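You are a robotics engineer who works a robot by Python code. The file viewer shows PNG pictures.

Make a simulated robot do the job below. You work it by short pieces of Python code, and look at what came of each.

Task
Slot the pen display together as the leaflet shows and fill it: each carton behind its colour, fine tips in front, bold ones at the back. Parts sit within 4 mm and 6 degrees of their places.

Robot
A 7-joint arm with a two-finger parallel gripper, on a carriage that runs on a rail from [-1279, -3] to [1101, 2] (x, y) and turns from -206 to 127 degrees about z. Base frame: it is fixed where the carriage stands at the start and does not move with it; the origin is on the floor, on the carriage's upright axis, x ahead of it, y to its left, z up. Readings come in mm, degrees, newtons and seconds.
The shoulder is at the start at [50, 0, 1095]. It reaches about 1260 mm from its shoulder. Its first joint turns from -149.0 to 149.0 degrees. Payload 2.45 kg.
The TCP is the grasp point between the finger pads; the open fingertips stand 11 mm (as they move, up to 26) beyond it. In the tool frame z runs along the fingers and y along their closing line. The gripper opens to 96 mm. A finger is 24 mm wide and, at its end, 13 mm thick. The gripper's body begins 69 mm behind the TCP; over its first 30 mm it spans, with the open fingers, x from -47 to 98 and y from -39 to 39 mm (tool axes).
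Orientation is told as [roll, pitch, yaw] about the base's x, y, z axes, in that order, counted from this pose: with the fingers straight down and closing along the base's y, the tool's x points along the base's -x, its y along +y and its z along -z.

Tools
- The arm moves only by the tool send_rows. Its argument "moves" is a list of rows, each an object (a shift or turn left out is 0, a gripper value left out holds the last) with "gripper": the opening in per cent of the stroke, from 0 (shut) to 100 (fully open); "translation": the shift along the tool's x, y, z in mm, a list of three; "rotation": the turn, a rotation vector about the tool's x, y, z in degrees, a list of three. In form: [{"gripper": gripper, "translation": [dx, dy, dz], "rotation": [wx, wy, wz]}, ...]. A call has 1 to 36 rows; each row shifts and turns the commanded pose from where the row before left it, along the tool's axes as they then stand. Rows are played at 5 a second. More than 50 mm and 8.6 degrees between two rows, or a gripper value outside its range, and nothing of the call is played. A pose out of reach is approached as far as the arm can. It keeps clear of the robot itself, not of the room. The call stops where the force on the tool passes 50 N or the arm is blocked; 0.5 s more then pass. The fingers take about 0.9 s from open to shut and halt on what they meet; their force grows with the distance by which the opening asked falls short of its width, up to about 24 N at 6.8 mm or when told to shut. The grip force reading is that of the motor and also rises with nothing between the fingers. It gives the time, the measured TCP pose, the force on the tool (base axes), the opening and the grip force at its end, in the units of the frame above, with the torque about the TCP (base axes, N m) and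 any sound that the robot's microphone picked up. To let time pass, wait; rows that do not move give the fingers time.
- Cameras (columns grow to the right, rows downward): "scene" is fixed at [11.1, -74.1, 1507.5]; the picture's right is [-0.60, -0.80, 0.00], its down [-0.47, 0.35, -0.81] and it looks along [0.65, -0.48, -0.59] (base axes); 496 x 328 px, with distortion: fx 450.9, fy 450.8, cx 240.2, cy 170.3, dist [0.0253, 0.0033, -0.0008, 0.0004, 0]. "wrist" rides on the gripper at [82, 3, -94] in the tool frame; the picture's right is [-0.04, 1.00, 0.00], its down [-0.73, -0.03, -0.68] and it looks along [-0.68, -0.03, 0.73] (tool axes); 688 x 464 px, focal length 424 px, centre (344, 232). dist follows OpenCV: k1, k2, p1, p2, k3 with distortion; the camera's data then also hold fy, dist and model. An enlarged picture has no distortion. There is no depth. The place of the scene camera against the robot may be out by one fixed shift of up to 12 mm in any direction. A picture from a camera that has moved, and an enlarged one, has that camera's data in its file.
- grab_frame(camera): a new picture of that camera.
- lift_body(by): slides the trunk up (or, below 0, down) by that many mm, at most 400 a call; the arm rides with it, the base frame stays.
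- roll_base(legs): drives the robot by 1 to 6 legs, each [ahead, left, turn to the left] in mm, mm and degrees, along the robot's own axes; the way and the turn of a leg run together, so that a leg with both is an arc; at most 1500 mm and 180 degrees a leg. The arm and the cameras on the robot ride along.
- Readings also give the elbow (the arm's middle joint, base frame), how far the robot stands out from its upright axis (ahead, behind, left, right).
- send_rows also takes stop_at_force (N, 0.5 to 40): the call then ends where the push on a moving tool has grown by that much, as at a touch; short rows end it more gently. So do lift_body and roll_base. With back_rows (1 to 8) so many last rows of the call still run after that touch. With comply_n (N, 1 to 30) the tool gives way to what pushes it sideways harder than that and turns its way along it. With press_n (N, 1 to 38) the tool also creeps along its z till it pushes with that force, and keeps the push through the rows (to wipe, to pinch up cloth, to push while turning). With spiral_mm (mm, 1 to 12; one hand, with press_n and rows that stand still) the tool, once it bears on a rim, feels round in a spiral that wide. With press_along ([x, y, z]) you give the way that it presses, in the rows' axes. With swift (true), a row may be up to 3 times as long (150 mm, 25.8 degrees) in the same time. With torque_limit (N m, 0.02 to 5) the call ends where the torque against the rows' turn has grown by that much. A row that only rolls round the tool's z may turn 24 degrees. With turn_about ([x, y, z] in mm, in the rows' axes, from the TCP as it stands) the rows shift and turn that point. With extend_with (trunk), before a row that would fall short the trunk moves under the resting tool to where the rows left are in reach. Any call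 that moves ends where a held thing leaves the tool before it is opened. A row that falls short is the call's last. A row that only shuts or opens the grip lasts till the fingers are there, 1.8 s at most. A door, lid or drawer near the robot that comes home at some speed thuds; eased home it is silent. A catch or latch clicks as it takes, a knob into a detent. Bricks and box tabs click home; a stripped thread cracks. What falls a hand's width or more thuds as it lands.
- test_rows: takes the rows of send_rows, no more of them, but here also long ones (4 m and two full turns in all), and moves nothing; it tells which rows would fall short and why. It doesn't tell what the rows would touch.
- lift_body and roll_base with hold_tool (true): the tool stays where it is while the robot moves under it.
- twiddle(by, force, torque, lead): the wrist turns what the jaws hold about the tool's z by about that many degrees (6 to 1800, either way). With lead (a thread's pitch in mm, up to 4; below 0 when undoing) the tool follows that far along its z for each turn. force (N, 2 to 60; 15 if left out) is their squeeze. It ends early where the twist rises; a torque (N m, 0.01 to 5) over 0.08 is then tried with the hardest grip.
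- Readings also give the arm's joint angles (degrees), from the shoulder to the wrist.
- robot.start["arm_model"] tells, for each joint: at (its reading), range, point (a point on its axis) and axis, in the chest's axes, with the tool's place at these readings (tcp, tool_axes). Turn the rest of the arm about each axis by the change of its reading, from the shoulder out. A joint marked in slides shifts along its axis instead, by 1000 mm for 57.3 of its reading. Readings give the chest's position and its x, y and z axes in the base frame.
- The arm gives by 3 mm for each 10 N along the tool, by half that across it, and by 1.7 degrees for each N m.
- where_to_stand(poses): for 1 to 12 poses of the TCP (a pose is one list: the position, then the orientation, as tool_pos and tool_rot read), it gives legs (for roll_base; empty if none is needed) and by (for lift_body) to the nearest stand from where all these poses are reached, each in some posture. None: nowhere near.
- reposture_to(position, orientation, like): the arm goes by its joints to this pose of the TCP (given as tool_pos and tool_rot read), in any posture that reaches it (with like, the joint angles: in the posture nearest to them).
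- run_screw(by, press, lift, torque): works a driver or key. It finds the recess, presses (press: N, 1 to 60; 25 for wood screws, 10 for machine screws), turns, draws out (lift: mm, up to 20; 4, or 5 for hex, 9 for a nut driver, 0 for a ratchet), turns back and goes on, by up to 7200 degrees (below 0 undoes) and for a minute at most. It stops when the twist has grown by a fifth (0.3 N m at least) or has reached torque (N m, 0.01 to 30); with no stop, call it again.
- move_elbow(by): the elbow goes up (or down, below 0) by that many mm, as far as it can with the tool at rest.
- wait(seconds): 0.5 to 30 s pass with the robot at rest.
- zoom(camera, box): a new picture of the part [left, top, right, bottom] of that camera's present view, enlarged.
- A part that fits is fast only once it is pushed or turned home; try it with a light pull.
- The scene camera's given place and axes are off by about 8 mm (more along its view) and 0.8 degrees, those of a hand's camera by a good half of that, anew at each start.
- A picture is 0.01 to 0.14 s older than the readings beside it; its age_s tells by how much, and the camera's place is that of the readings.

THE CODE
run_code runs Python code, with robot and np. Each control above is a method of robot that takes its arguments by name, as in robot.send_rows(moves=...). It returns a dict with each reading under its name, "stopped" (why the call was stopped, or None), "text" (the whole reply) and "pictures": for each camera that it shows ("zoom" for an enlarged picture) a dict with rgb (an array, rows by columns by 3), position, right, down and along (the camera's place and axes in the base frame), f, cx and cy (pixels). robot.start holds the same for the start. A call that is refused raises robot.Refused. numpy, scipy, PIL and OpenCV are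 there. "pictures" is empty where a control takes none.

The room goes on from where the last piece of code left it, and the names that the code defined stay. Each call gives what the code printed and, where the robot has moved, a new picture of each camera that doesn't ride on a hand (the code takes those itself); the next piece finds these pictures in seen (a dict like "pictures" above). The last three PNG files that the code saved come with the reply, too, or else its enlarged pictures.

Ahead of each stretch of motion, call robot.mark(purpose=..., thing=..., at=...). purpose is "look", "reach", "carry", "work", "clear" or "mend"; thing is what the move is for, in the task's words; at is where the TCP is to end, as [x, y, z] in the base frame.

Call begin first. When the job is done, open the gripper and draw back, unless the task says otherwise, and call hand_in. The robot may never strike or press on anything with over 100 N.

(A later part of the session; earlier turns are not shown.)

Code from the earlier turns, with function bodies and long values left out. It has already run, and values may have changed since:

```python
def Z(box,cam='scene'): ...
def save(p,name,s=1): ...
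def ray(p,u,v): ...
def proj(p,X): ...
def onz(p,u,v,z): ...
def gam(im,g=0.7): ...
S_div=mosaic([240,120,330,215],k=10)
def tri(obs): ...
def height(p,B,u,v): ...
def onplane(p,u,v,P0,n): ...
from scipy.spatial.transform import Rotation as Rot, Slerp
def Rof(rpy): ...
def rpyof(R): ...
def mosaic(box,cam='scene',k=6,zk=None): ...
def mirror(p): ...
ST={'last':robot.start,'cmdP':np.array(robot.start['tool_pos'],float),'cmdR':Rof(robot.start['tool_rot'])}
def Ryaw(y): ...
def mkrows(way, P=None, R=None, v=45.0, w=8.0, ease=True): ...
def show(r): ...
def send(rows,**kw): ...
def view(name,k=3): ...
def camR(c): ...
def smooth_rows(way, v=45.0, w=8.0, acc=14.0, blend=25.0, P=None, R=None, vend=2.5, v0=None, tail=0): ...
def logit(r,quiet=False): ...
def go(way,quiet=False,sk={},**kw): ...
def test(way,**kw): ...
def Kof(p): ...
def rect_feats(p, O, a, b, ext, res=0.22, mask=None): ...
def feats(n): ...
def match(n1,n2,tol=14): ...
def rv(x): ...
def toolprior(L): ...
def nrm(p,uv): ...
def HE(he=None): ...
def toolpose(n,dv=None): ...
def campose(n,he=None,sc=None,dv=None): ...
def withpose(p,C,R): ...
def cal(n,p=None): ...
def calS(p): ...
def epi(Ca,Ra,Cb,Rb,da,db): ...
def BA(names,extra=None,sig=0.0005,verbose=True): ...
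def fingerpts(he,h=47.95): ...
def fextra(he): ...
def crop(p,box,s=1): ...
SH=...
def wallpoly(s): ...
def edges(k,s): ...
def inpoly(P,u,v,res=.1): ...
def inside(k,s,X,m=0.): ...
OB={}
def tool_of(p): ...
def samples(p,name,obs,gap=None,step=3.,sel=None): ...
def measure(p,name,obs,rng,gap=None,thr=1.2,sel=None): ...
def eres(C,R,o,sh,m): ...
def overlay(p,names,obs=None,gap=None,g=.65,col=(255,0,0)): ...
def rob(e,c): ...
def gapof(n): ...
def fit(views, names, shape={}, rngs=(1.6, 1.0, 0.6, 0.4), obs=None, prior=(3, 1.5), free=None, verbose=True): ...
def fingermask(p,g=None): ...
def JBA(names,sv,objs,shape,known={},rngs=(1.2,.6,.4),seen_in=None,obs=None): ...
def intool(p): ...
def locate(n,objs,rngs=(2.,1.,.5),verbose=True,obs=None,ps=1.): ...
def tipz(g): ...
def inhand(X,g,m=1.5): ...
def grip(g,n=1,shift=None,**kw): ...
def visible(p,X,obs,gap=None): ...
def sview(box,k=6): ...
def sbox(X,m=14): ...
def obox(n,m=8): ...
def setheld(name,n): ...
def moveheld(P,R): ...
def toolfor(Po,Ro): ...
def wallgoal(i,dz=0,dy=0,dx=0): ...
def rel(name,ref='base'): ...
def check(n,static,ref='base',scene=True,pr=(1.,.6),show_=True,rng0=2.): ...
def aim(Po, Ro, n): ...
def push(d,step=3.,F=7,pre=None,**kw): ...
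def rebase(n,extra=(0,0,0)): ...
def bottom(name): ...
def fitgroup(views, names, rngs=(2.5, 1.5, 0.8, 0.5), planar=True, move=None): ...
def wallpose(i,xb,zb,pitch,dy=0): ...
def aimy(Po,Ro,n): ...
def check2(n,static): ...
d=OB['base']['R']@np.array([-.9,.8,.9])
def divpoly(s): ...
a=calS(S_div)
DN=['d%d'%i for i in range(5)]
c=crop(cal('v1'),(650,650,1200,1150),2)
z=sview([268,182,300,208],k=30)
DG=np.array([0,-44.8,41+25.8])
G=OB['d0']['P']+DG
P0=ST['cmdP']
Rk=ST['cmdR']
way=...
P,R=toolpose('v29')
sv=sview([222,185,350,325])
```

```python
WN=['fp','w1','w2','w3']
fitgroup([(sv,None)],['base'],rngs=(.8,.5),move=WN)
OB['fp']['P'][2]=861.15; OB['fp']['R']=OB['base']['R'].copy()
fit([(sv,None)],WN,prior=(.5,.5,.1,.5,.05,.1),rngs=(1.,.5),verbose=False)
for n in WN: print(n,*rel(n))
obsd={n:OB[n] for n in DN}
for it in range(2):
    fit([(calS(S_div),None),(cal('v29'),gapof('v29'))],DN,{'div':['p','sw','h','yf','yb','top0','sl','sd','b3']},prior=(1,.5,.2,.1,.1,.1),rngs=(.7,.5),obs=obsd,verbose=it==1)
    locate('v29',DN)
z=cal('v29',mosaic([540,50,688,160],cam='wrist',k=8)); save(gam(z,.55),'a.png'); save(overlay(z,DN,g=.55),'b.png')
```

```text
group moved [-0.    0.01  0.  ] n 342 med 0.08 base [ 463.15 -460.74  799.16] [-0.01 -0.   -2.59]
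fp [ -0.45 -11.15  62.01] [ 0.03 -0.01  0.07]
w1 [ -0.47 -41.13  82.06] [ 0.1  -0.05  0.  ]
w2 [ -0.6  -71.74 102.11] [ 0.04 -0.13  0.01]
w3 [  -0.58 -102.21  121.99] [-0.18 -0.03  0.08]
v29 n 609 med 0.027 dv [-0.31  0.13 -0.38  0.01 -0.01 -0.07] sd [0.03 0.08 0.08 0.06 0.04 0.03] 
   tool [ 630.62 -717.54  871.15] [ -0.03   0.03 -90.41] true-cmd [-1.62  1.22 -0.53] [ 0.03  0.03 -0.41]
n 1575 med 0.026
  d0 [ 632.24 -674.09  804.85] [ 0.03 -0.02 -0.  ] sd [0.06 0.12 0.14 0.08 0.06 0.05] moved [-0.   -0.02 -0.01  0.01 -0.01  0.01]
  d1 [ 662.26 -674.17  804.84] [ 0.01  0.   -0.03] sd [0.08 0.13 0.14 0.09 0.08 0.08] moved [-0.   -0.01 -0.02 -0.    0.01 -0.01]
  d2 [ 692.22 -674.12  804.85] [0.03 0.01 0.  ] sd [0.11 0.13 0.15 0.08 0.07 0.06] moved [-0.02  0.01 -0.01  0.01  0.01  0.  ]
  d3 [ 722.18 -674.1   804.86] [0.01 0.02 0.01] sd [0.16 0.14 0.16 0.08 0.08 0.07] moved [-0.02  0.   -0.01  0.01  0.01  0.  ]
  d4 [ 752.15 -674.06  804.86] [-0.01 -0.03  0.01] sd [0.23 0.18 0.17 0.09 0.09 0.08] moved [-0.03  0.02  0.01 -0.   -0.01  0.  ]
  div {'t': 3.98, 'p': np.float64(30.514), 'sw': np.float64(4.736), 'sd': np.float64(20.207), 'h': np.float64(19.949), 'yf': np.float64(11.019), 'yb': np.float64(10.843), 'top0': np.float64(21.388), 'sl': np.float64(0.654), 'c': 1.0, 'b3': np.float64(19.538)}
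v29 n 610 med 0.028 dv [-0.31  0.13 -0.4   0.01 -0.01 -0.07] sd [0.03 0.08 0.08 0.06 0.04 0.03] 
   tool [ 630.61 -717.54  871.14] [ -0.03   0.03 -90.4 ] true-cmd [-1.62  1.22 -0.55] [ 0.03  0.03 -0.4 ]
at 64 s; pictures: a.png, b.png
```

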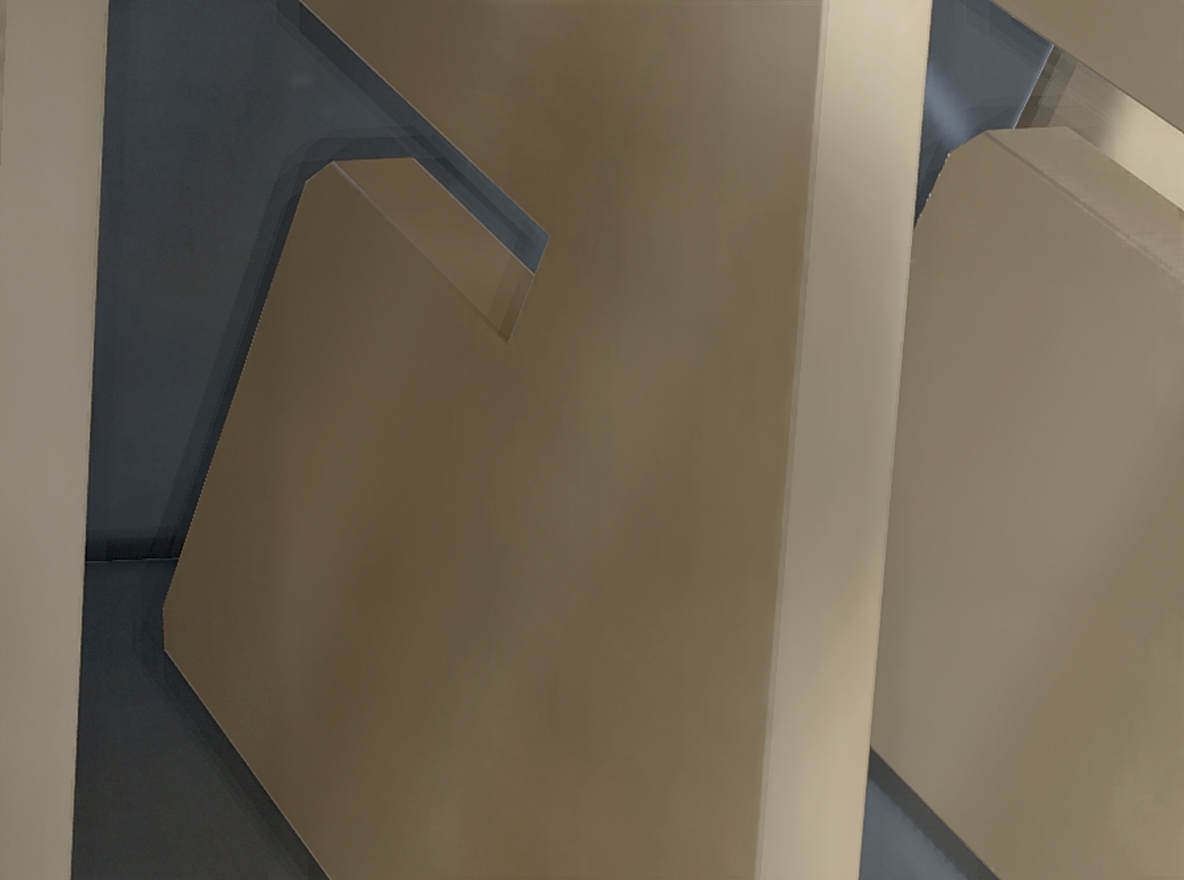

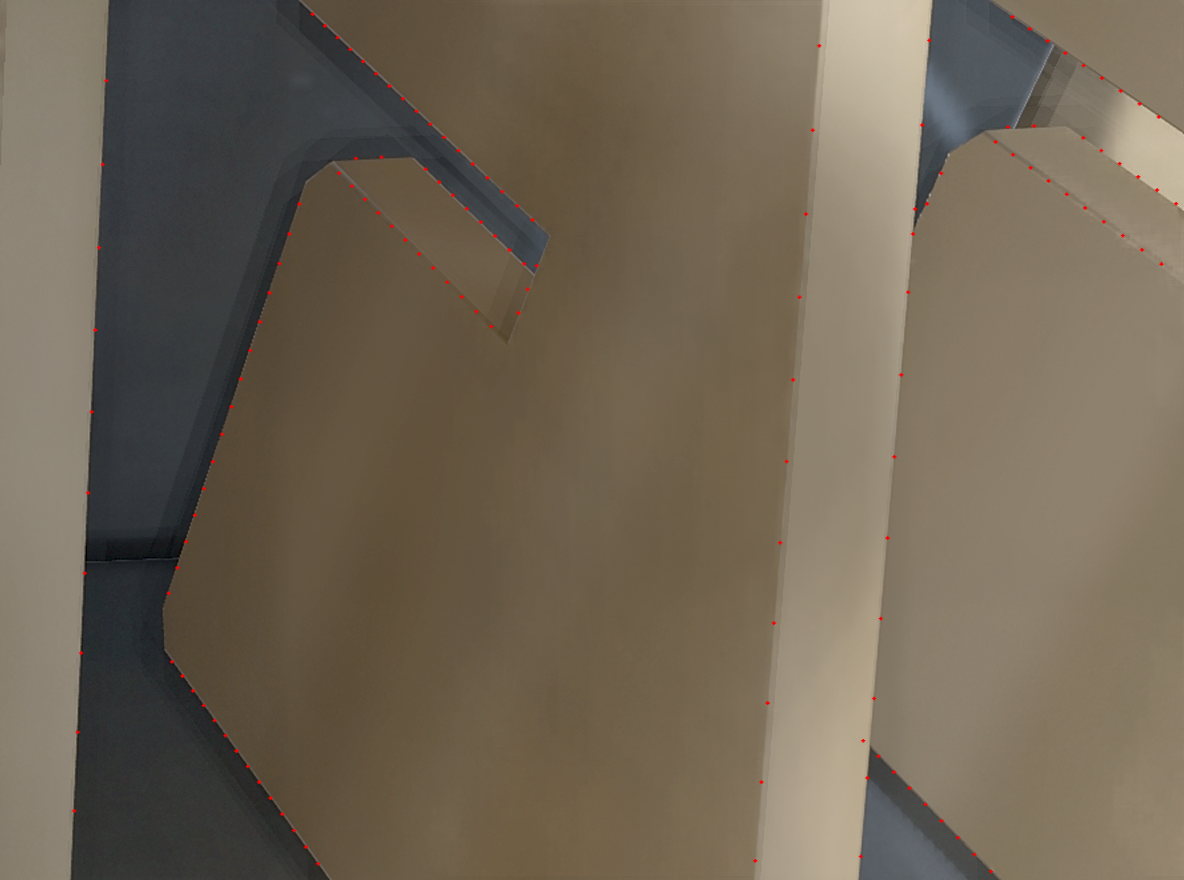

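```python
SH['div']['c']=1.5
def gripat(n,G,Rg,gain=(1,1,1)):
    P,R=toolpose(n); d=(G-P)*gain; dR=Rg@R.T; R0_=ST['cmdR']; R1=dR@R0_
    rows=[{'translation':[float(x) for x in R0_.T@d],'rotation':[float(x) for x in Rot.from_matrix(R0_.T@R1).as_rotvec(degrees=True)]}]
    ST['cmdP']=ST['cmdP']+d; ST['cmdR']=R1; return rows
rows=gripat('v29',OB['d0']['P']+DG,Ryaw(-90.1),gain=(.85,.85,.6))+[{'gripper':0.}]
r=send(rows); logit(r)
def afterdiv(n,name,static):
    view(n); locate(n,static,rngs=(2,1,.5)); sv=sview(obox(name,6))
    fit([(cal(n),gapof(n)),(sv,None)],[name],prior=(1,.6),rngs=(1.2,.7,.4)); setheld(name,n)
    save(overlay(cal(n),static+[name],gap=gapof(n)),'a.png',0.5); save(overlay(sv,[name]),'b.png',1.5)
afterdiv('v30','d0',DN[1:])
```

```text
t 64.8 pos [632.5, -718.7, 872.0] rot [-0.1, 0.0, -89.8] F [0.3, 1.2, -0.2] T [-0.01, -0.04, 0.03] gap 4.0 21.5 stopped None
   cmd [ 633.61 -719.9   871.99] [  0.03  -0.03 -89.7 ] err [-1.11  1.2   0.01]
v30 n 473 med 0.029 dv [-0.65 -0.11 -0.96  0.04 -0.07 -0.05] sd [0.05 0.12 0.11 0.07 0.04 0.03] 
   tool [ 631.86 -718.5   870.86] [ -0.01  -0.01 -89.88] true-cmd [-1.75  1.41 -1.13] [ 0.02  0.04 -0.18]
n 248 med 0.052
  d0 [ 631.69 -673.57  804.69] [ 0.26  0.31 -0.4 ] sd [0.07 0.16 0.28 0.26 0.09 0.1 ] moved [-0.55  0.52 -0.15  0.23  0.32 -0.4 ]
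in hand [44.94 -0.07 66.16] [-179.72   -0.3    90.52]
at 65 s; pictures: scene, a.png, b.png
```

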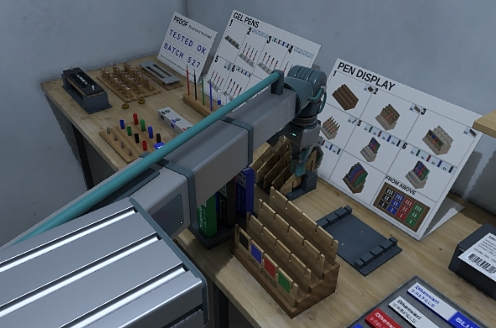

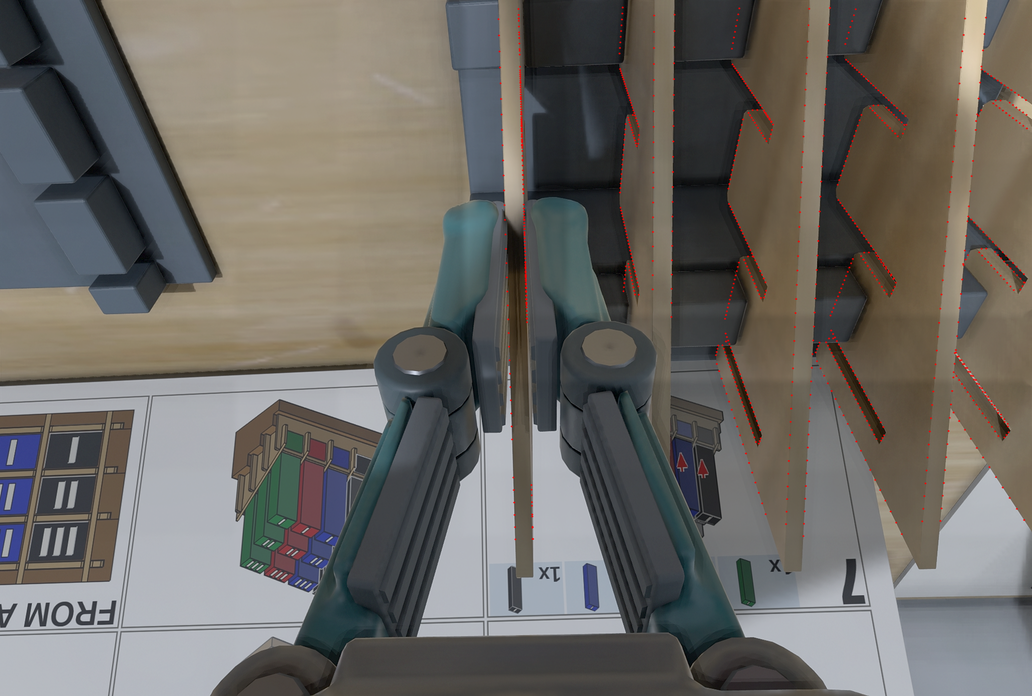

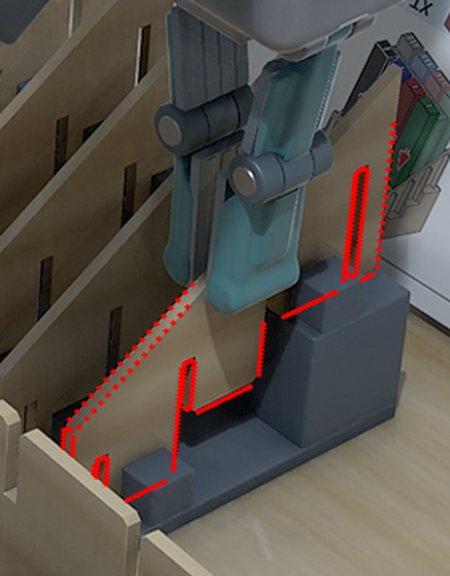

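```python
def divgoal(j,dz=0,dx=0,dy=0):
    b=OB['base']; return b['P']+b['R']@np.array([-.52+j*SH['wall']['sp']+dx,-10.9+dy,40.+dz]),b['R']
def divrel(name,j):
    o,b=OB[name],OB['base']; s=SH['div']
    X=np.array([[0,-i*s['p'],i*s['h']] for i in range(4)]+[[0,0,-20],[0,-3*s['p'],20]])@o['R'].T+o['P']; X=(X-b['P'])@b['R']
    W=np.array([rel(n)[0] for n in WN]); T=np.c_[W[:,0]+j*SH['wall']['sp'],W[:,1],W[:,2]-22]
    print('roofs - home\n',X[:4]-T,'\nmouths dy',(X[4,1]-W[0,1]).round(2),(X[5,1]-W[3,1]).round(2),'rot',rel(name)[1])
def carrydiv(name,j,via=None):
    nm,t,M=ST['held']; Pg,Rg=toolfor(*divgoal(j,dz=66)); P0=ST['cmdP']
    robot.mark(purpose='carry',thing='divider',at=[float(x) for x in toolfor(*divgoal(j))[0]])
    way=[([P0[0],P0[1],P0[2]+45],None,None,16),([P0[0]-15,P0[1]+15,1000] if via is None else via,None),([Pg[0]+25,Pg[1]-70,1027],Rg),([Pg[0],Pg[1],1022],Rg),(Pg,Rg,None,16)]
    test(way,blend=25); return go(way,blend=25,tail=1)
nm,t,M=ST['held']; ST['held']=(nm,t,Rot.from_euler('xyz',[-179.9,-.2,90.3],degrees=True).as_matrix())
r=carrydiv('d0',0)
check('v31',['base']+WN,rng0=2.5); divrel('d0',0)
```

```text
16 every row is in reach
t 68.5 pos [460.6, -513.8, 969.3] rot [0.0, -0.2, -92.4] F [0.8, -0.5, -0.2] T [0.0, 0.02, -0.01] gap 4.0 21.7 stopped None
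   cmd [ 460.17 -516.37  971.4 ] [  0.2   -0.11 -92.29] err [ 0.43  2.57 -2.1 ]
v31 n 827 med 0.041 dv [-0.6   0.6   0.08  0.02 -0.09 -0.1 ] sd [0.07 0.06 0.04 0.03 0.03 0.02] 
   tool [ 459.7  -513.32  969.73] [  0.09  -0.18 -92.51] true-cmd [-0.46  3.05 -1.67] [-0.07  0.12 -0.22]
n 284 med 0.063
  d0 [ 461.43 -468.96  904.46] [-0.23  0.3  -2.82] sd [0.08 0.11 0.28 0.22 0.1  0.11] moved [-0.27 -0.33  1.02 -0.14  0.2  -0.01]
in hand [44.6  -0.32 65.13] [179.95  -0.39  90.31]
rel [ -1.34  -8.3  105.3 ] [-0.22  0.31 -0.23]
roofs - home
 [[-0.89  2.86 65.29]
 [-0.88  2.39 65.3 ]
 [-0.77  2.57 65.32]
 [-0.81  2.6  65.5 ]] 
mouths dy 2.78 2.45 rot [-0.22  0.31 -0.23]
at 69 s; pictures: scene, a.png, b.png
```

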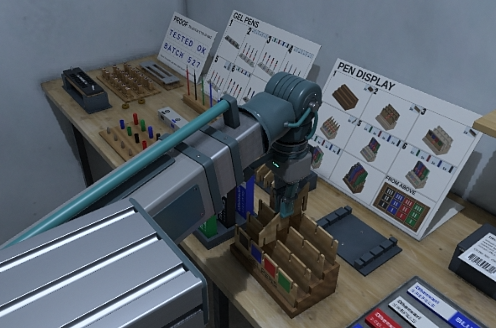

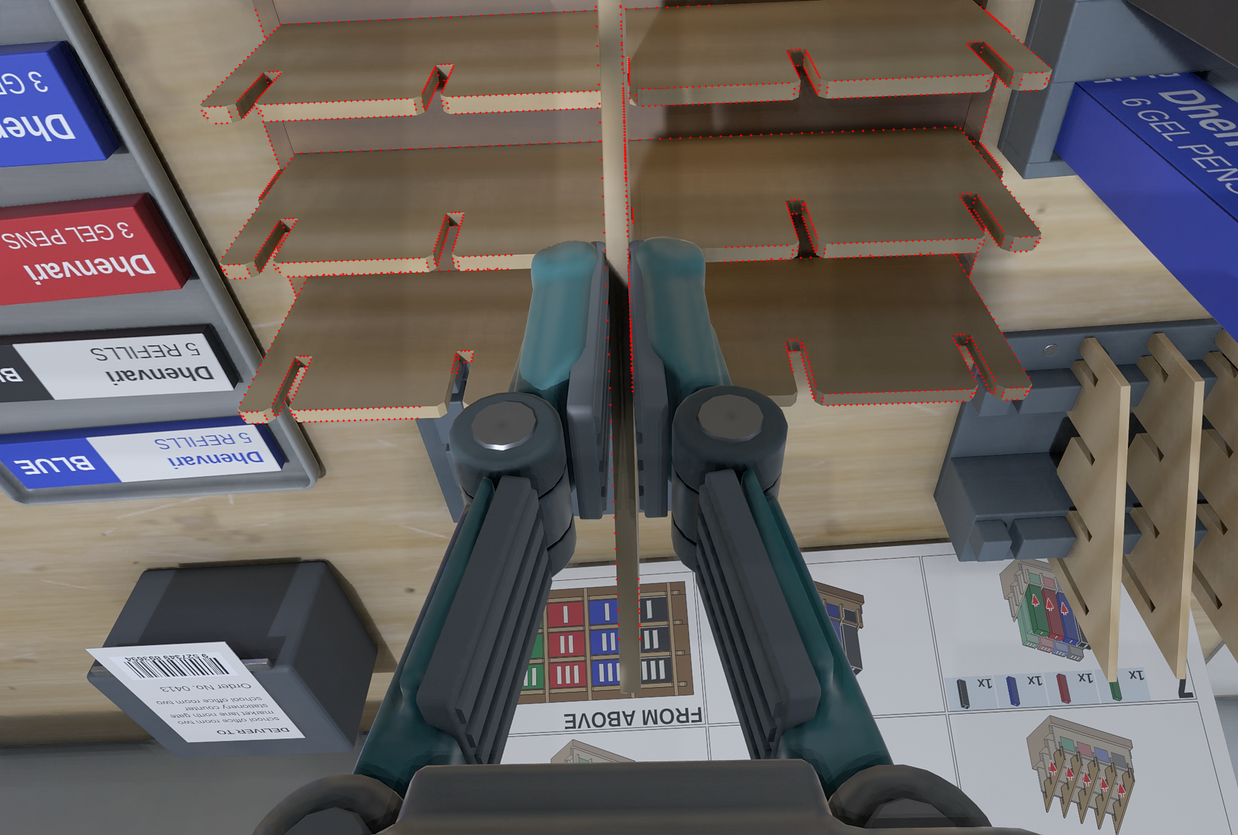

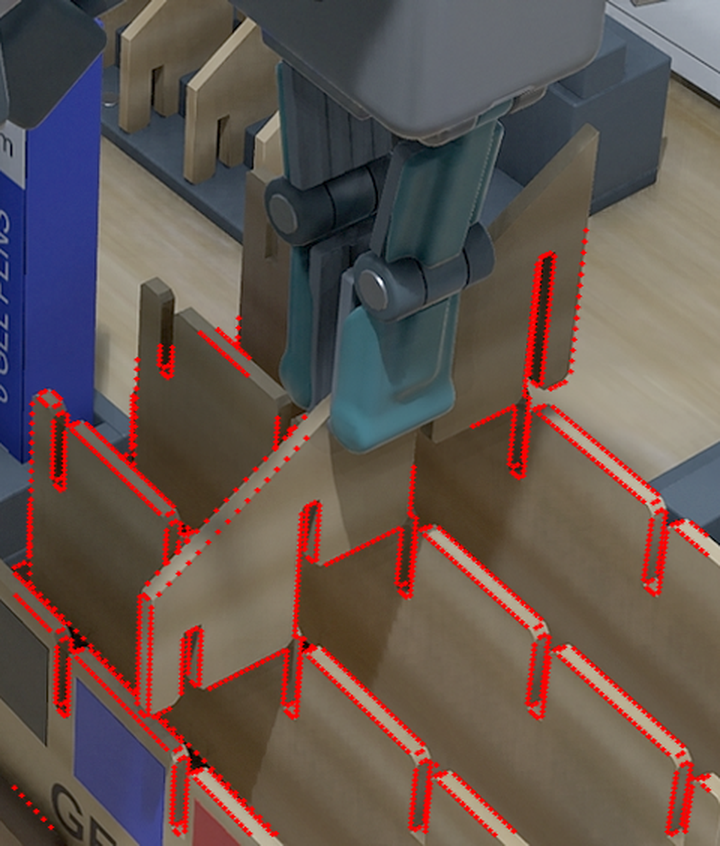

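```python
def lower(n,Po,Ro,drop,F=4,step=4.,rot=1.):
    # corrects to Po,Ro (as judged from view n) in two rows, then goes straight down by drop
    Pc,Rc=aim(Po,Ro,n); R=ST['cmdR']; dv_=Rot.from_matrix(R.T@Rc).as_rotvec(degrees=True)*rot; d=Pc-ST['cmdP']; rows=[]
    k=2 if np.linalg.norm(d)>1.2 else 1
    for i in range(k):
        rows.append({'translation':[float(x) for x in R.T@d/k],'rotation':[float(x) for x in dv_/k]}); R=R@rv(dv_/k)
    m=int(np.ceil(drop/step))
    rows+=[{'translation':[float(x) for x in R.T@np.array([0,0,-drop/m])]} for _ in range(m)]
    r=send(rows,stop_at_force=F); ST['cmdR']=R; ST['cmdP']=Pc-[0,0,drop]
    if r['stopped']:
        c=robot.grab_frame(camera='wrist')['pictures']['wrist']; P1,_,P2,_=toolprior({'r':r,'cam':c}); ST['cmdP'][2]=(P1[2]+P2[2])/2
    logit(r); return r
r=lower('v31',*divgoal(0,dz=64.5),drop=19)
check('v32',['base']+WN,rng0=2); divrel('d0',0)
```

```text
t 70.4 pos [459.6, -517.1, 950.5] rot [0.4, 0.3, -92.2] F [1.9, -0.9, 0.3] T [-0.03, -0.07, 0.07] gap 4.0 21.9 stopped None
   cmd [ 460.69 -519.25  951.43] [  0.52   0.11 -92.05] err [-1.09  2.15 -0.93]
v32 n 813 med 0.046 dv [-0.72  0.37  0.9  -0.03 -0.12 -0.06] sd [0.06 0.05 0.04 0.03 0.03 0.02] 
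   tool [ 459.1  -517.08  951.13] [  0.56   0.21 -92.29] true-cmd [-1.59  2.18 -0.31] [ 0.09 -0.05 -0.23]
n 250 med 0.07
  d0 [ 461.39 -472.5   885.85] [ 0.13 -0.22 -2.64] sd [0.07 0.12 0.27 0.23 0.1  0.1 ] moved [ 0.18 -0.2  -0.3  -0.04 -0.06 -0.04]
in hand [44.4  -0.13 65.44] [179.92  -0.33  90.36]
rel [ -1.22 -11.83  86.69] [ 0.14 -0.22 -0.06]
roofs - home
 [[-0.77 -0.68 46.68]
 [-0.85 -1.26 46.5 ]
 [-0.83 -1.21 46.33]
 [-0.96 -1.3  46.33]] 
mouths dy -0.63 -1.21 rot [ 0.14 -0.22 -0.06]
at 70 s; pictures: scene, a.png, b.png
```

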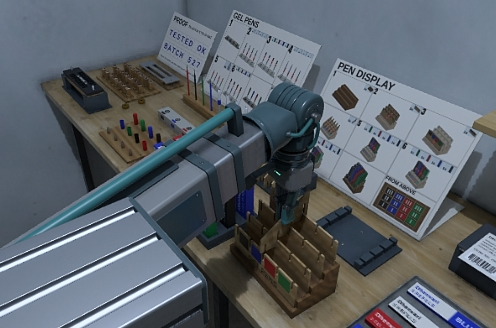

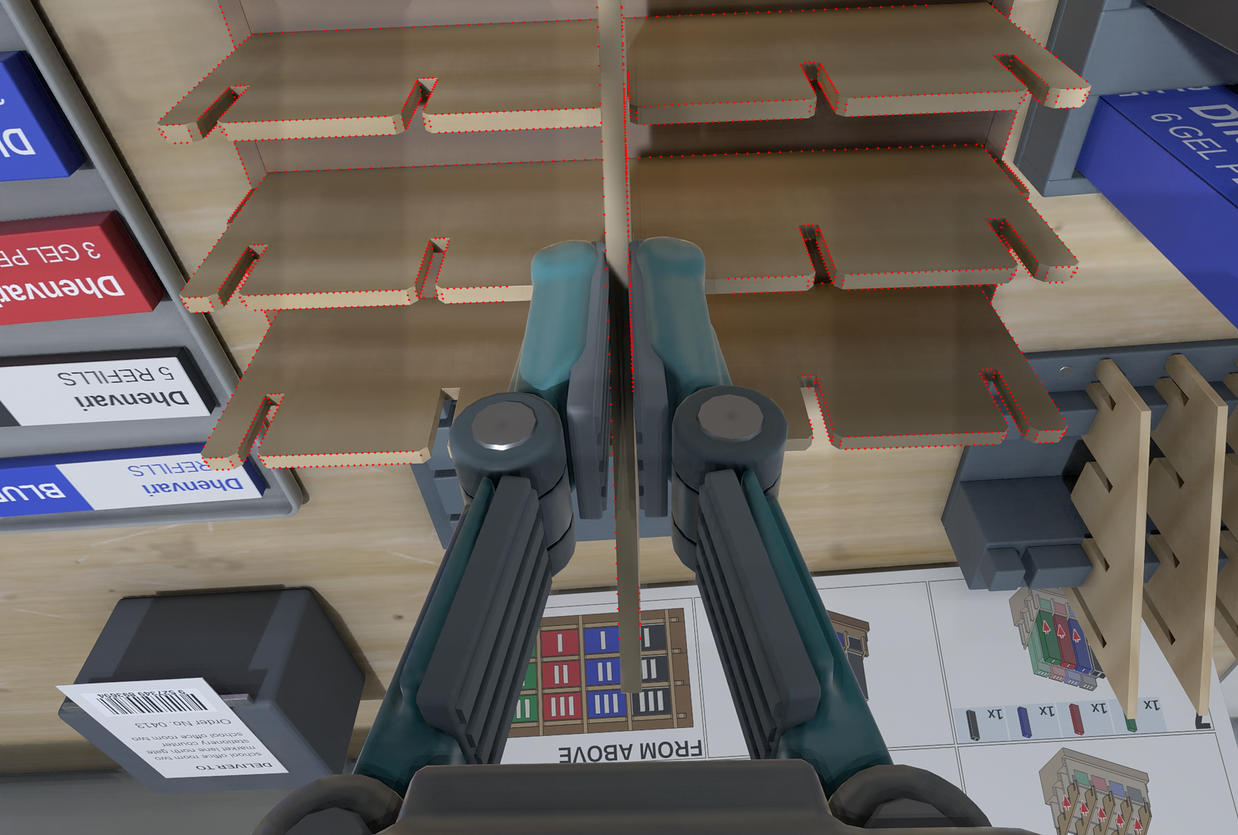

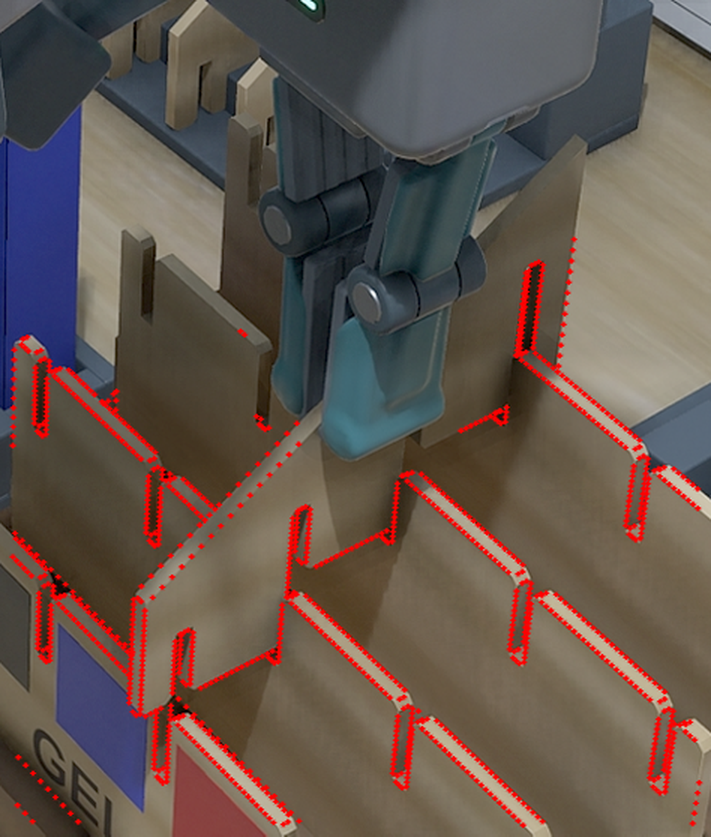

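```python
_samples=samples
def samples(p,name,obs,gap=None,step=3.,sel=None):
    o=obs[name]
    if o['k']=='div' and p.get('cam')=='wrist' and abs(((p['position']-o['P'])@o['R'])[0])<14:
        n=len(divpoly(SH['div'])); sel=lambda i:i in(3*(n-1),3*(n-1)+1,3*(n-1)+2); step=min(step,.6)
    return _samples(p,name,obs,gap,step,sel)
sv=sview([222,185,350,325]); fitgroup([(sv,None)],['base']+WN,rngs=(1,.5))
locate('v32',['base']+WN); moveheld(*toolpose('v32'))
fit([(cal('v32'),gapof('v32')),(ST['sv'],None)],['d0'],prior=(1,.6),rngs=(1.2,.7,.4)); setheld('d0','v32'); divrel('d0',0)
z=cal('v32',mosaic([300,0,400,150],cam='wrist',k=6)); save(overlay(z,['d0']+WN,gap=4),'a.png')
z=sview([258,205,312,268],k=16); save(overlay(z,['d0']+WN,g=.5),'b.png'); save(gam(z,.5),'c.png')
```

```text
group moved [0.03 0.01 0.  ] n 1211 med 0.068 base [ 463.17 -460.74  799.16] [-0.01 -0.   -2.59]
v32 n 809 med 0.046 dv [-0.7   0.38  0.9  -0.03 -0.12 -0.06] sd [0.06 0.05 0.04 0.03 0.03 0.02] 
   tool [ 459.12 -517.07  951.13] [  0.56   0.21 -92.28] true-cmd [-1.57  2.19 -0.31] [ 0.09 -0.05 -0.23]
n 258 med 0.045
  d0 [ 461.62 -472.73  885.6 ] [ 0.26 -0.74 -2.32] sd [0.11 0.14 0.24 0.21 0.23 0.15] moved [ 0.21 -0.25 -0.25  0.11 -0.52  0.32]
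in hand [44.16  0.09 65.69] [-179.95    0.18   90.04]
roofs - home
 [[-0.55 -0.91 46.43]
 [-0.64 -1.55 46.19]
 [-0.63 -1.54 45.94]
 [-0.76 -1.68 45.87]] 
mouths dy -0.82 -1.49 rot [ 0.27 -0.74  0.26]
at 70 s; pictures: a.png, b.png, c.png
```

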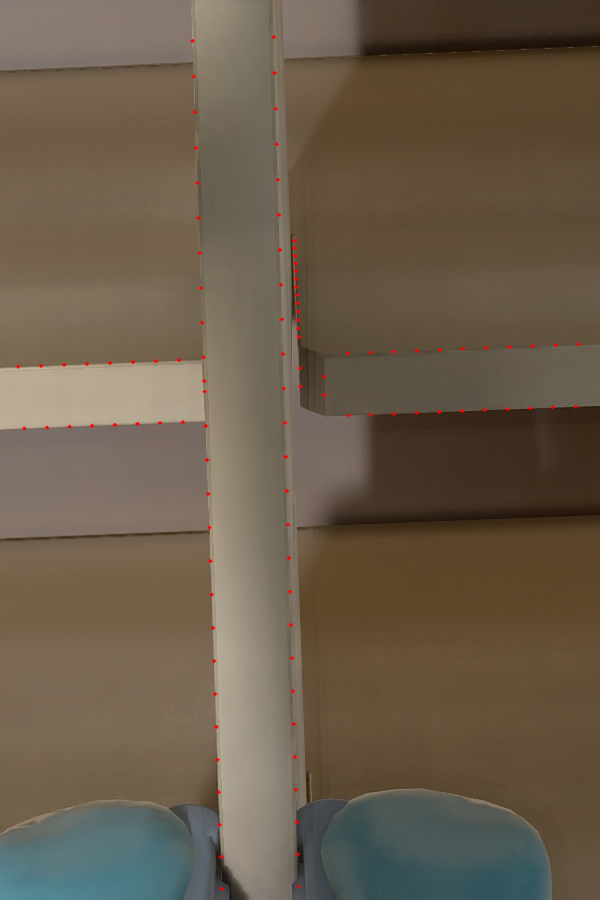

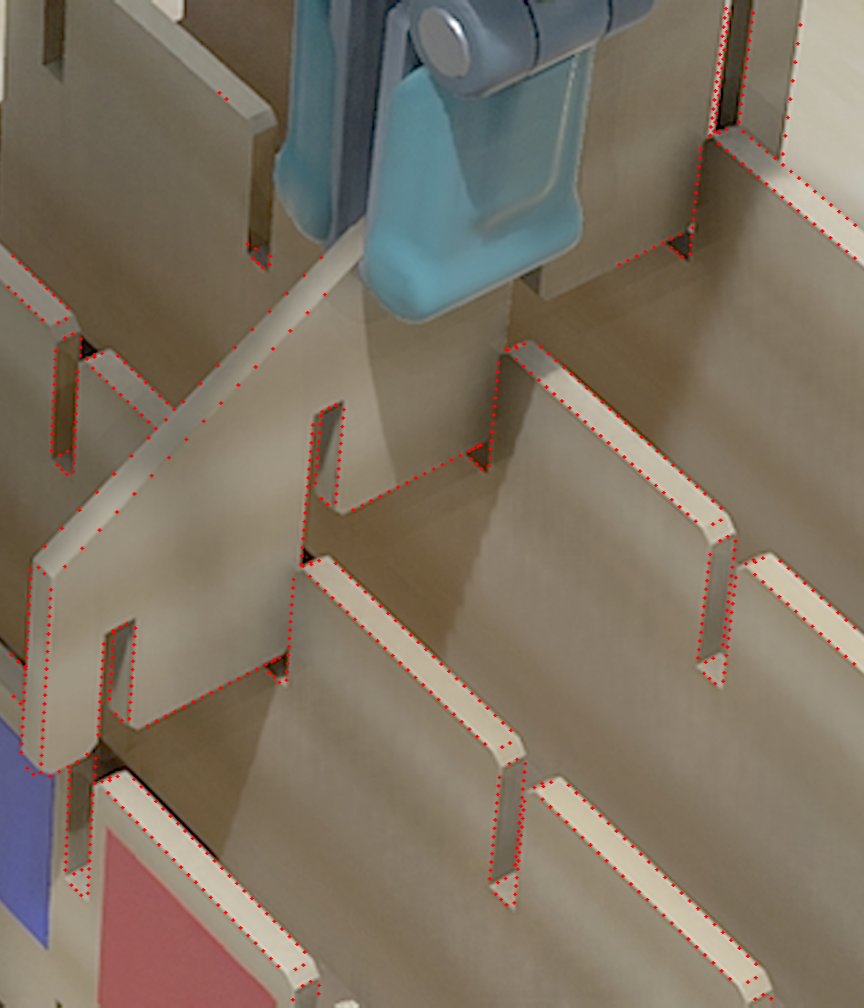

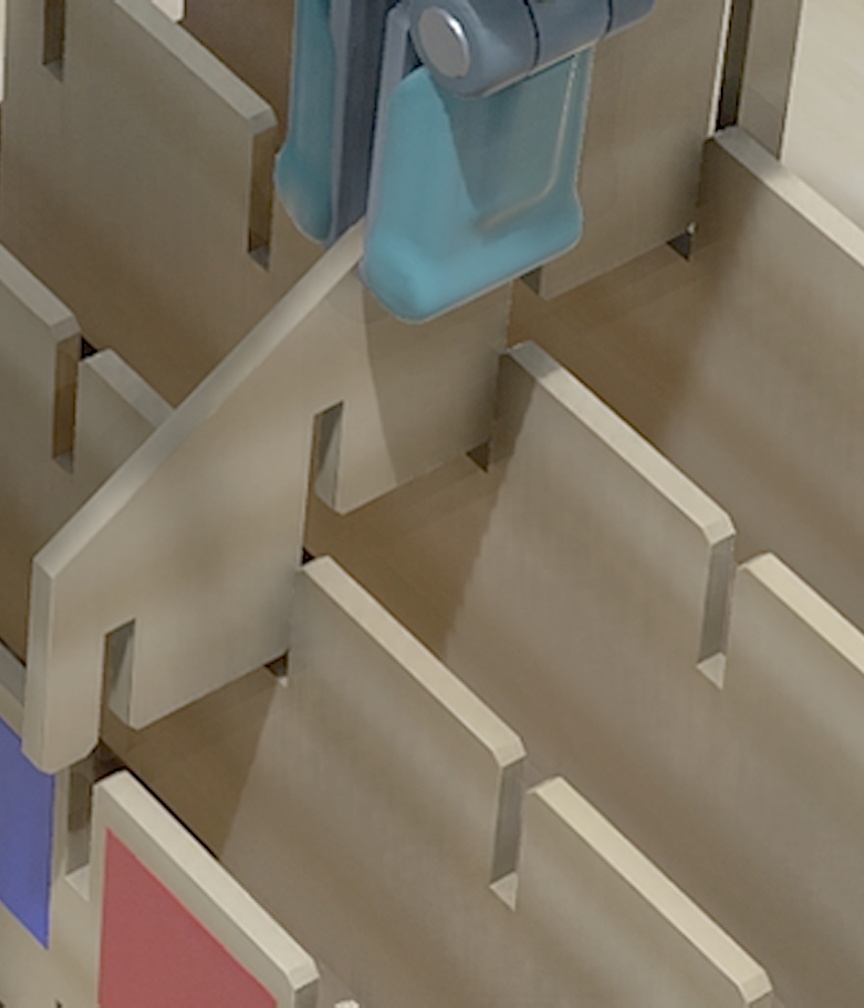

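```python
r=push([0,0,-49],step=3.5,F=5,pre=OB['base']['R']@np.array([.7,1.25,0]))
def checkdiv(n,name,j,static,show_=True):
    sv=sview([222,165,350,325]); fitgroup([(sv,None)],['base']+WN,rngs=(1.5,.8,.5),move=static)
    check(n,static,rng0=2,pr=(1.5,1.2),show_=show_); divrel(name,j)
checkdiv('v33','d0',0,['base']+WN)
```

```text
t 72.8 pos [460.8, -517.6, 926.2] rot [0.4, 0.3, -92.2] F [-0.1, 0.6, 0.0] T [0.07, 0.0, 0.02] gap 4.0 21.6 stopped stopped in row 9: the force on the tool changed by as much as was asked; the commanded pose now lies on the row's line, as far along as the tool got
   cmd [ 461.45 -518.04  925.35] [  0.52   0.11 -92.05] err [-0.65  0.44  0.85]
group moved [ 0.1  -0.12  0.02] n 1094 med 0.149 base [ 463.25 -460.85  799.16] [-0.01 -0.   -2.57]
v33 n 790 med 0.08 dv [-0.5   1.81 -0.43 -0.24 -0.12 -0.07] sd [0.05 0.04 0.04 0.05 0.03 0.02] 
   tool [ 460.2  -515.71  924.91] [  0.59   0.05 -92.27] true-cmd [-1.24  2.33 -0.43] [-0.06 -0.07 -0.22]
n 212 med 0.059
  d0 [ 462.62 -472.2   859.35] [ 0.19 -0.58 -2.35] sd [0.13 0.18 0.28 0.3  0.29 0.19] moved [-0.1  -0.65  0.08  0.09  0.18 -0.04]
in hand [43.51  0.01 65.6 ] [-179.86   -0.01   90.08]
rel [ -0.12 -11.37  60.19] [ 0.19 -0.58  0.21]
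roofs - home
 [[ 0.33 -0.22 20.18]
 [ 0.27 -0.83 19.98]
 [ 0.31 -0.8  19.78]
 [ 0.2  -0.91 19.74]] 
mouths dy -0.15 -0.77 rot [ 0.19 -0.58  0.21]
at 73 s; pictures: scene, a.png, b.png
```

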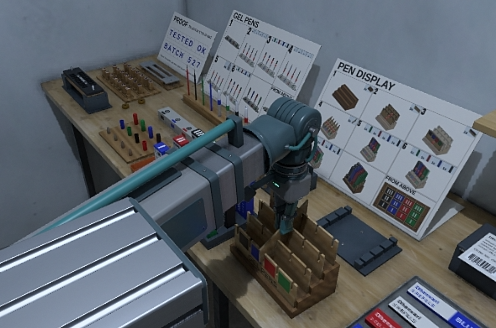

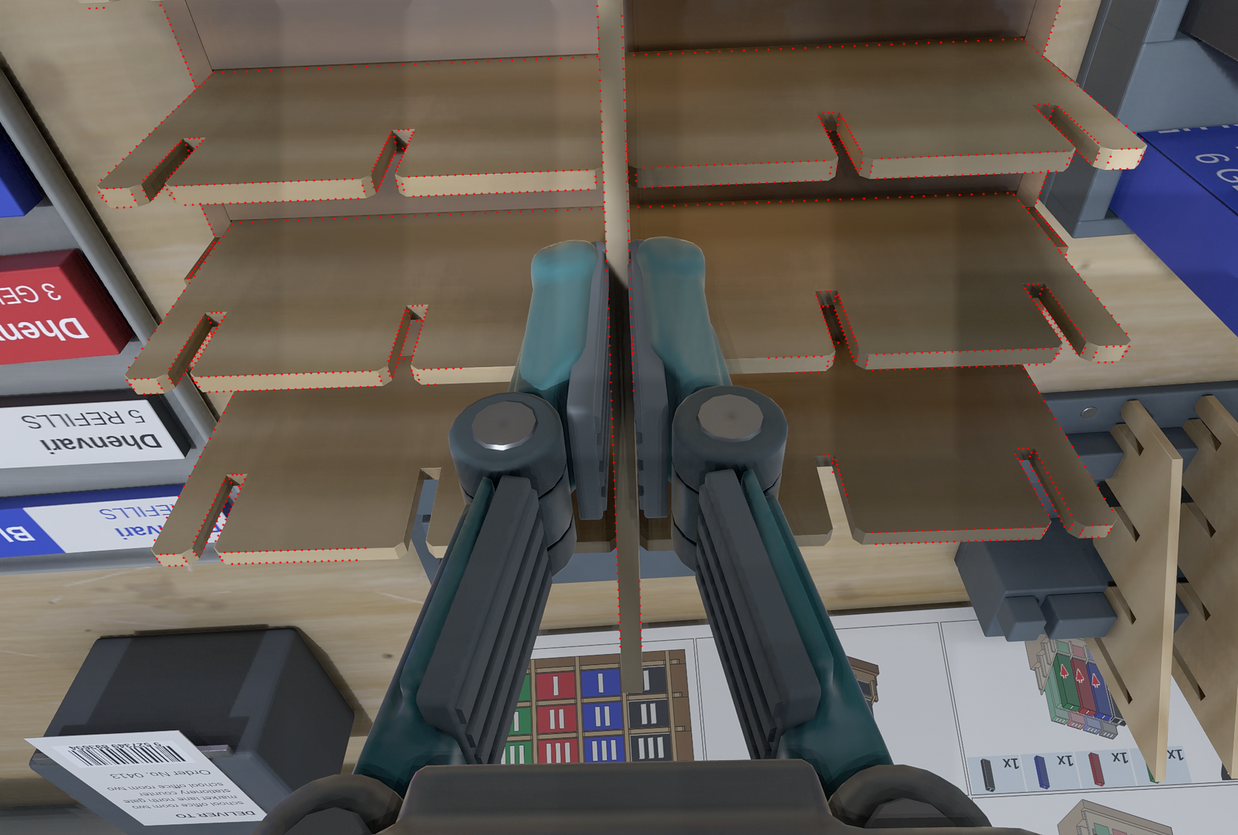

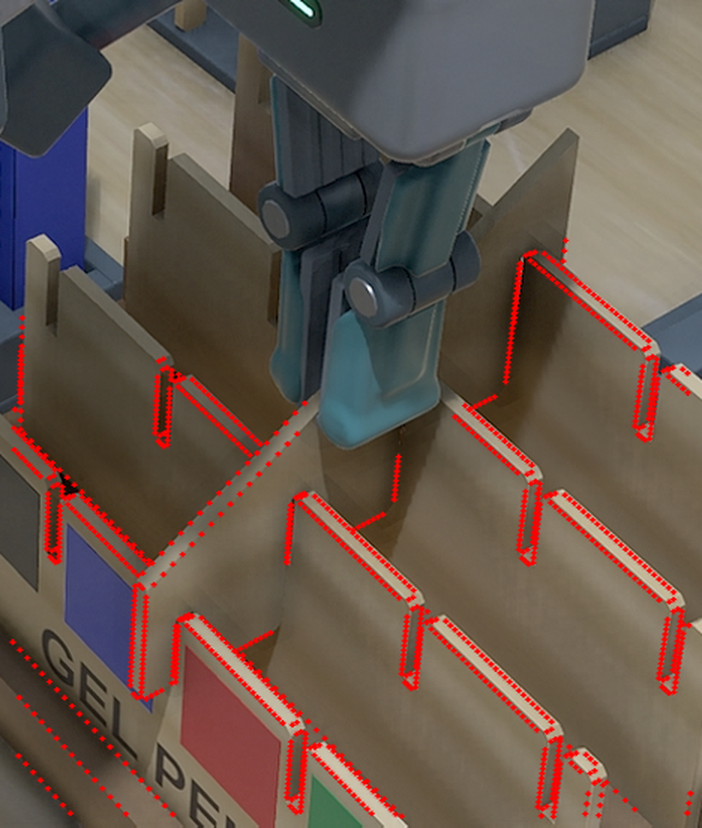

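```python
def refit(n,held=None,extra=[],verbose=True):
    sv=sview([222,165,350,325]); ST['svb']=sv
    fitgroup([(sv,None)],['base'],rngs=(1.5,.8,.5),move=WN+extra)
    for it in range(2):
        fit([(sv,None)]+([(cal(n),gapof(n))] if it else []),WN,prior=(.5,.8,.15,.7,.1,.15),rngs=(1.2,.6),verbose=False)
        locate(n,['base']+WN+extra,rngs=(1.,.5),verbose=it==1)
    if verbose:
        for w in WN: print(w,*rel(w))
    if held:
        moveheld(*toolpose(n)); fit([(cal(n),gapof(n)),(sv,None)],[held],prior=(1,.8),rngs=(1.2,.7,.4)); setheld(held,n)
refit('v33','d0'); divrel('d0',0)
z=sview([258,208,312,278],k=16); save(overlay(z,['d0']+WN,g=.5),'b.png'); save(gam(z,.5),'c.png')
```

```text
group moved [-0.07  0.1  -0.01] n 318 med 0.071 base [ 463.19 -460.76  799.16] [-0.01 -0.   -2.58]
v33 n 776 med 0.033 dv [-0.52  1.01 -0.26 -0.09 -0.12 -0.06] sd [0.05 0.04 0.04 0.03 0.03 0.02] 
   tool [ 460.19 -516.5   925.08] [  0.58   0.2  -92.26] true-cmd [-1.26  1.53 -0.26] [ 0.09 -0.07 -0.21]
fp [ -0.24 -11.25  62.03] [ 0.3  -0.03  0.05]
w1 [ -0.38 -42.05  82.09] [ 0.71 -0.06  0.01]
w2 [ -0.43 -72.62 102.07] [ 0.66 -0.04 -0.  ]
w3 [  -0.41 -103.27  122.  ] [ 0.62 -0.03  0.07]
n 220 med 0.068
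  d0 [ 462.65 -472.3   859.32] [ 0.2  -0.62 -2.33] sd [0.13 0.19 0.28 0.3  0.26 0.18] moved [ 0.06  0.53 -0.32 -0.14 -0.04  0.01]
in hand [44.04  0.05 65.92] [180.     0.04  90.07]
roofs - home
 [[ 0.23 -0.31 20.14]
 [ 0.29 -0.09 19.91]
 [ 0.25 -0.11 19.77]
 [ 0.16 -0.05 19.68]] 
mouths dy -0.23 0.1 rot [ 0.21 -0.61  0.25]
at 73 s; pictures: b.png, c.png
```

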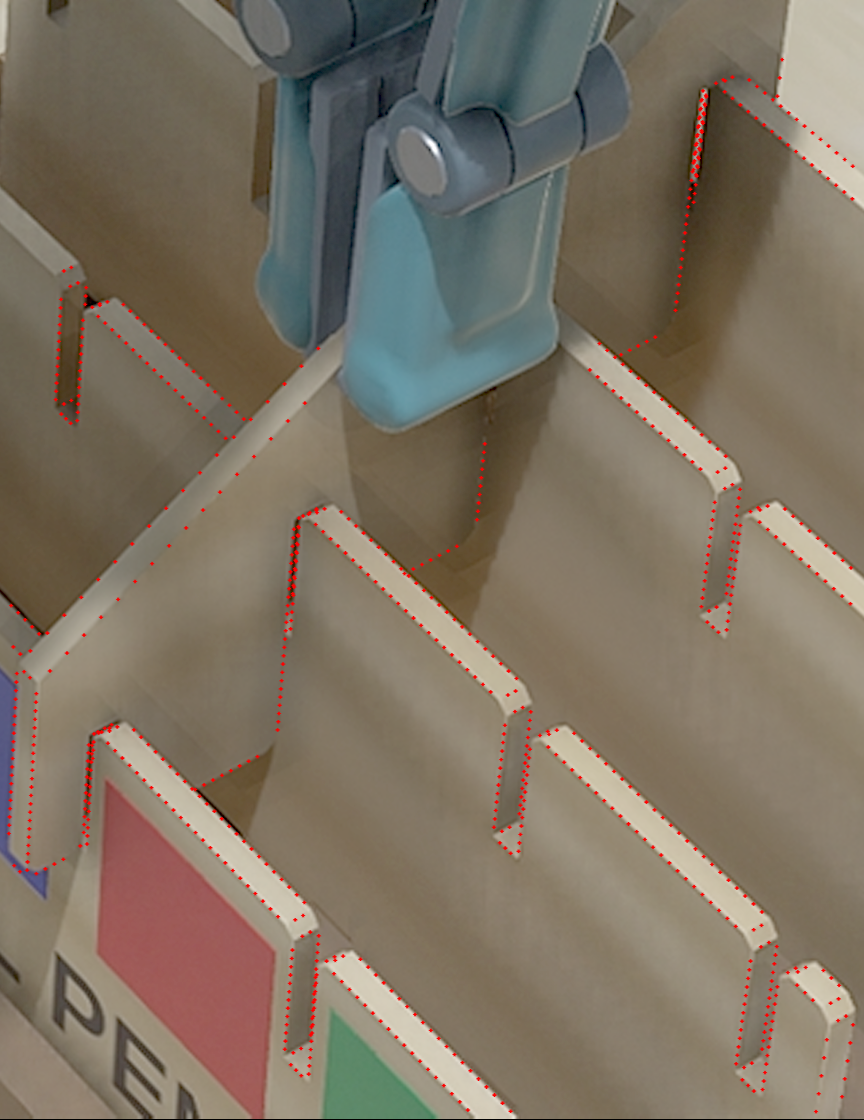

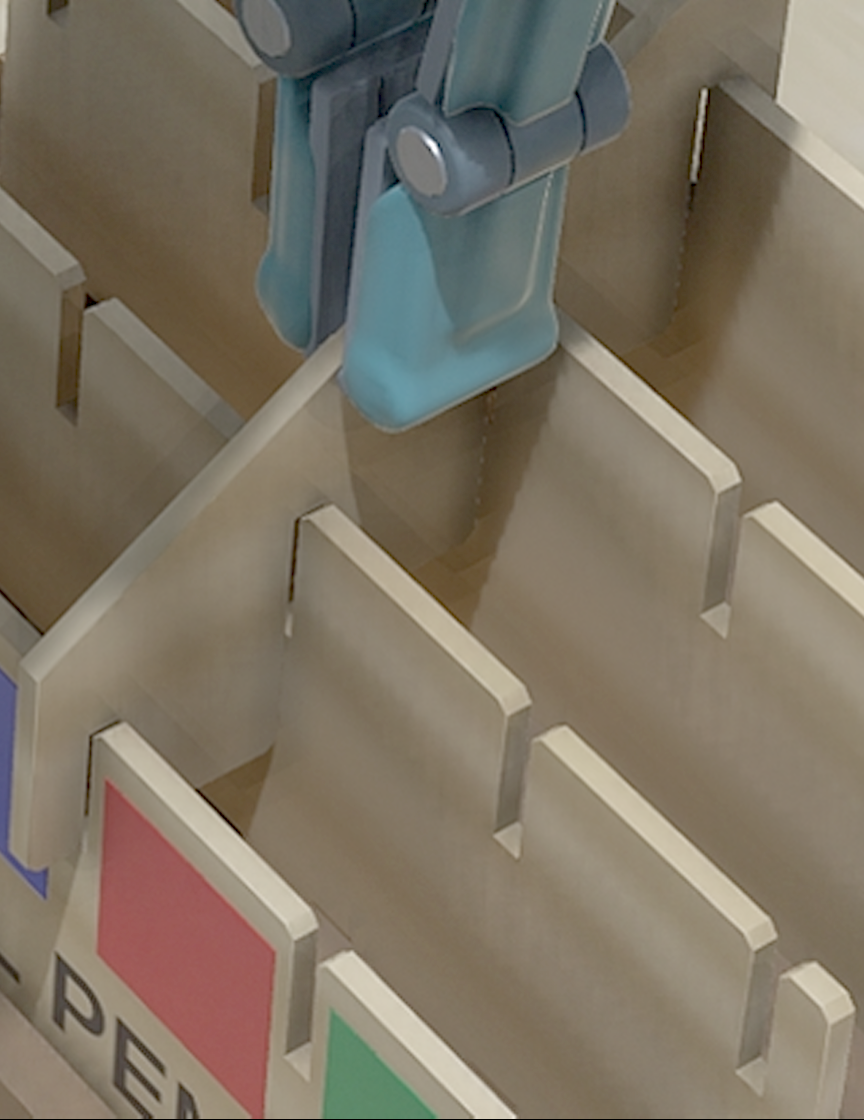

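```python
r=push([0,0,-23],step=3,F=8,pre=OB['base']['R']@np.array([-.1,.7,0]))
view('v34'); moveheld(*toolpose('v34')); refit('v34','d0'); divrel('d0',0)
save(overlay(ST['svb'],['d0','base']+WN,g=.55),'b.png',1.2)
save(overlay(cal('v34'),['d0','base']+WN,gap=4),'a.png',.6)
```

```text
t 74.7 pos [460.3, -515.7, 905.0] rot [0.5, 0.0, -92.2] F [1.5, 0.3, 5.1] T [-0.09, -0.02, 0.01] gap 4.0 21.9 stopped None
   cmd [ 461.38 -517.33  902.35] [  0.52   0.11 -92.05] err [-1.08  1.63  2.65]
group moved [ 0.01 -0.02 -0.01] n 313 med 0.066 base [ 463.2  -460.78  799.16] [-0.01 -0.   -2.59]
v34 n 859 med 0.033 dv [-0.49  1.05  0.06 -0.04 -0.03  0.  ] sd [0.03 0.03 0.03 0.03 0.02 0.02] 
   tool [ 459.75 -515.79  905.51] [  0.57  -0.01 -92.27] true-cmd [-1.63  1.55  3.16] [-0.12 -0.05 -0.22]
fp [ -0.58 -11.02  62.08] [ 0.21 -0.05  0.07]
w1 [ -0.58 -41.86  82.09] [ 0.48 -0.07  0.02]
w2 [ -0.62 -72.06 102.03] [ 0.18 -0.06  0.02]
w3 [  -0.64 -102.45  121.96] [-0.05 -0.06  0.03]
n 195 med 0.064
  d0 [ 462.18 -472.    839.76] [-0.1  -0.77 -2.15] sd [0.16 0.22 0.3  0.34 0.38 0.25] moved [-0.02 -0.18  0.18 -0.09 -0.16  0.18]
in hand [43.86  0.04 65.74] [179.91   0.2   89.88]
roofs - home
 [[ 0.07 -0.25  0.53]
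 [ 0.03  0.11  0.51]
 [ 0.03 -0.17  0.56]
 [ 0.01 -0.27  0.63]] 
mouths dy -0.28 -0.33 rot [-0.09 -0.77  0.43]
at 75 s; pictures: scene, b.png, a.png
```

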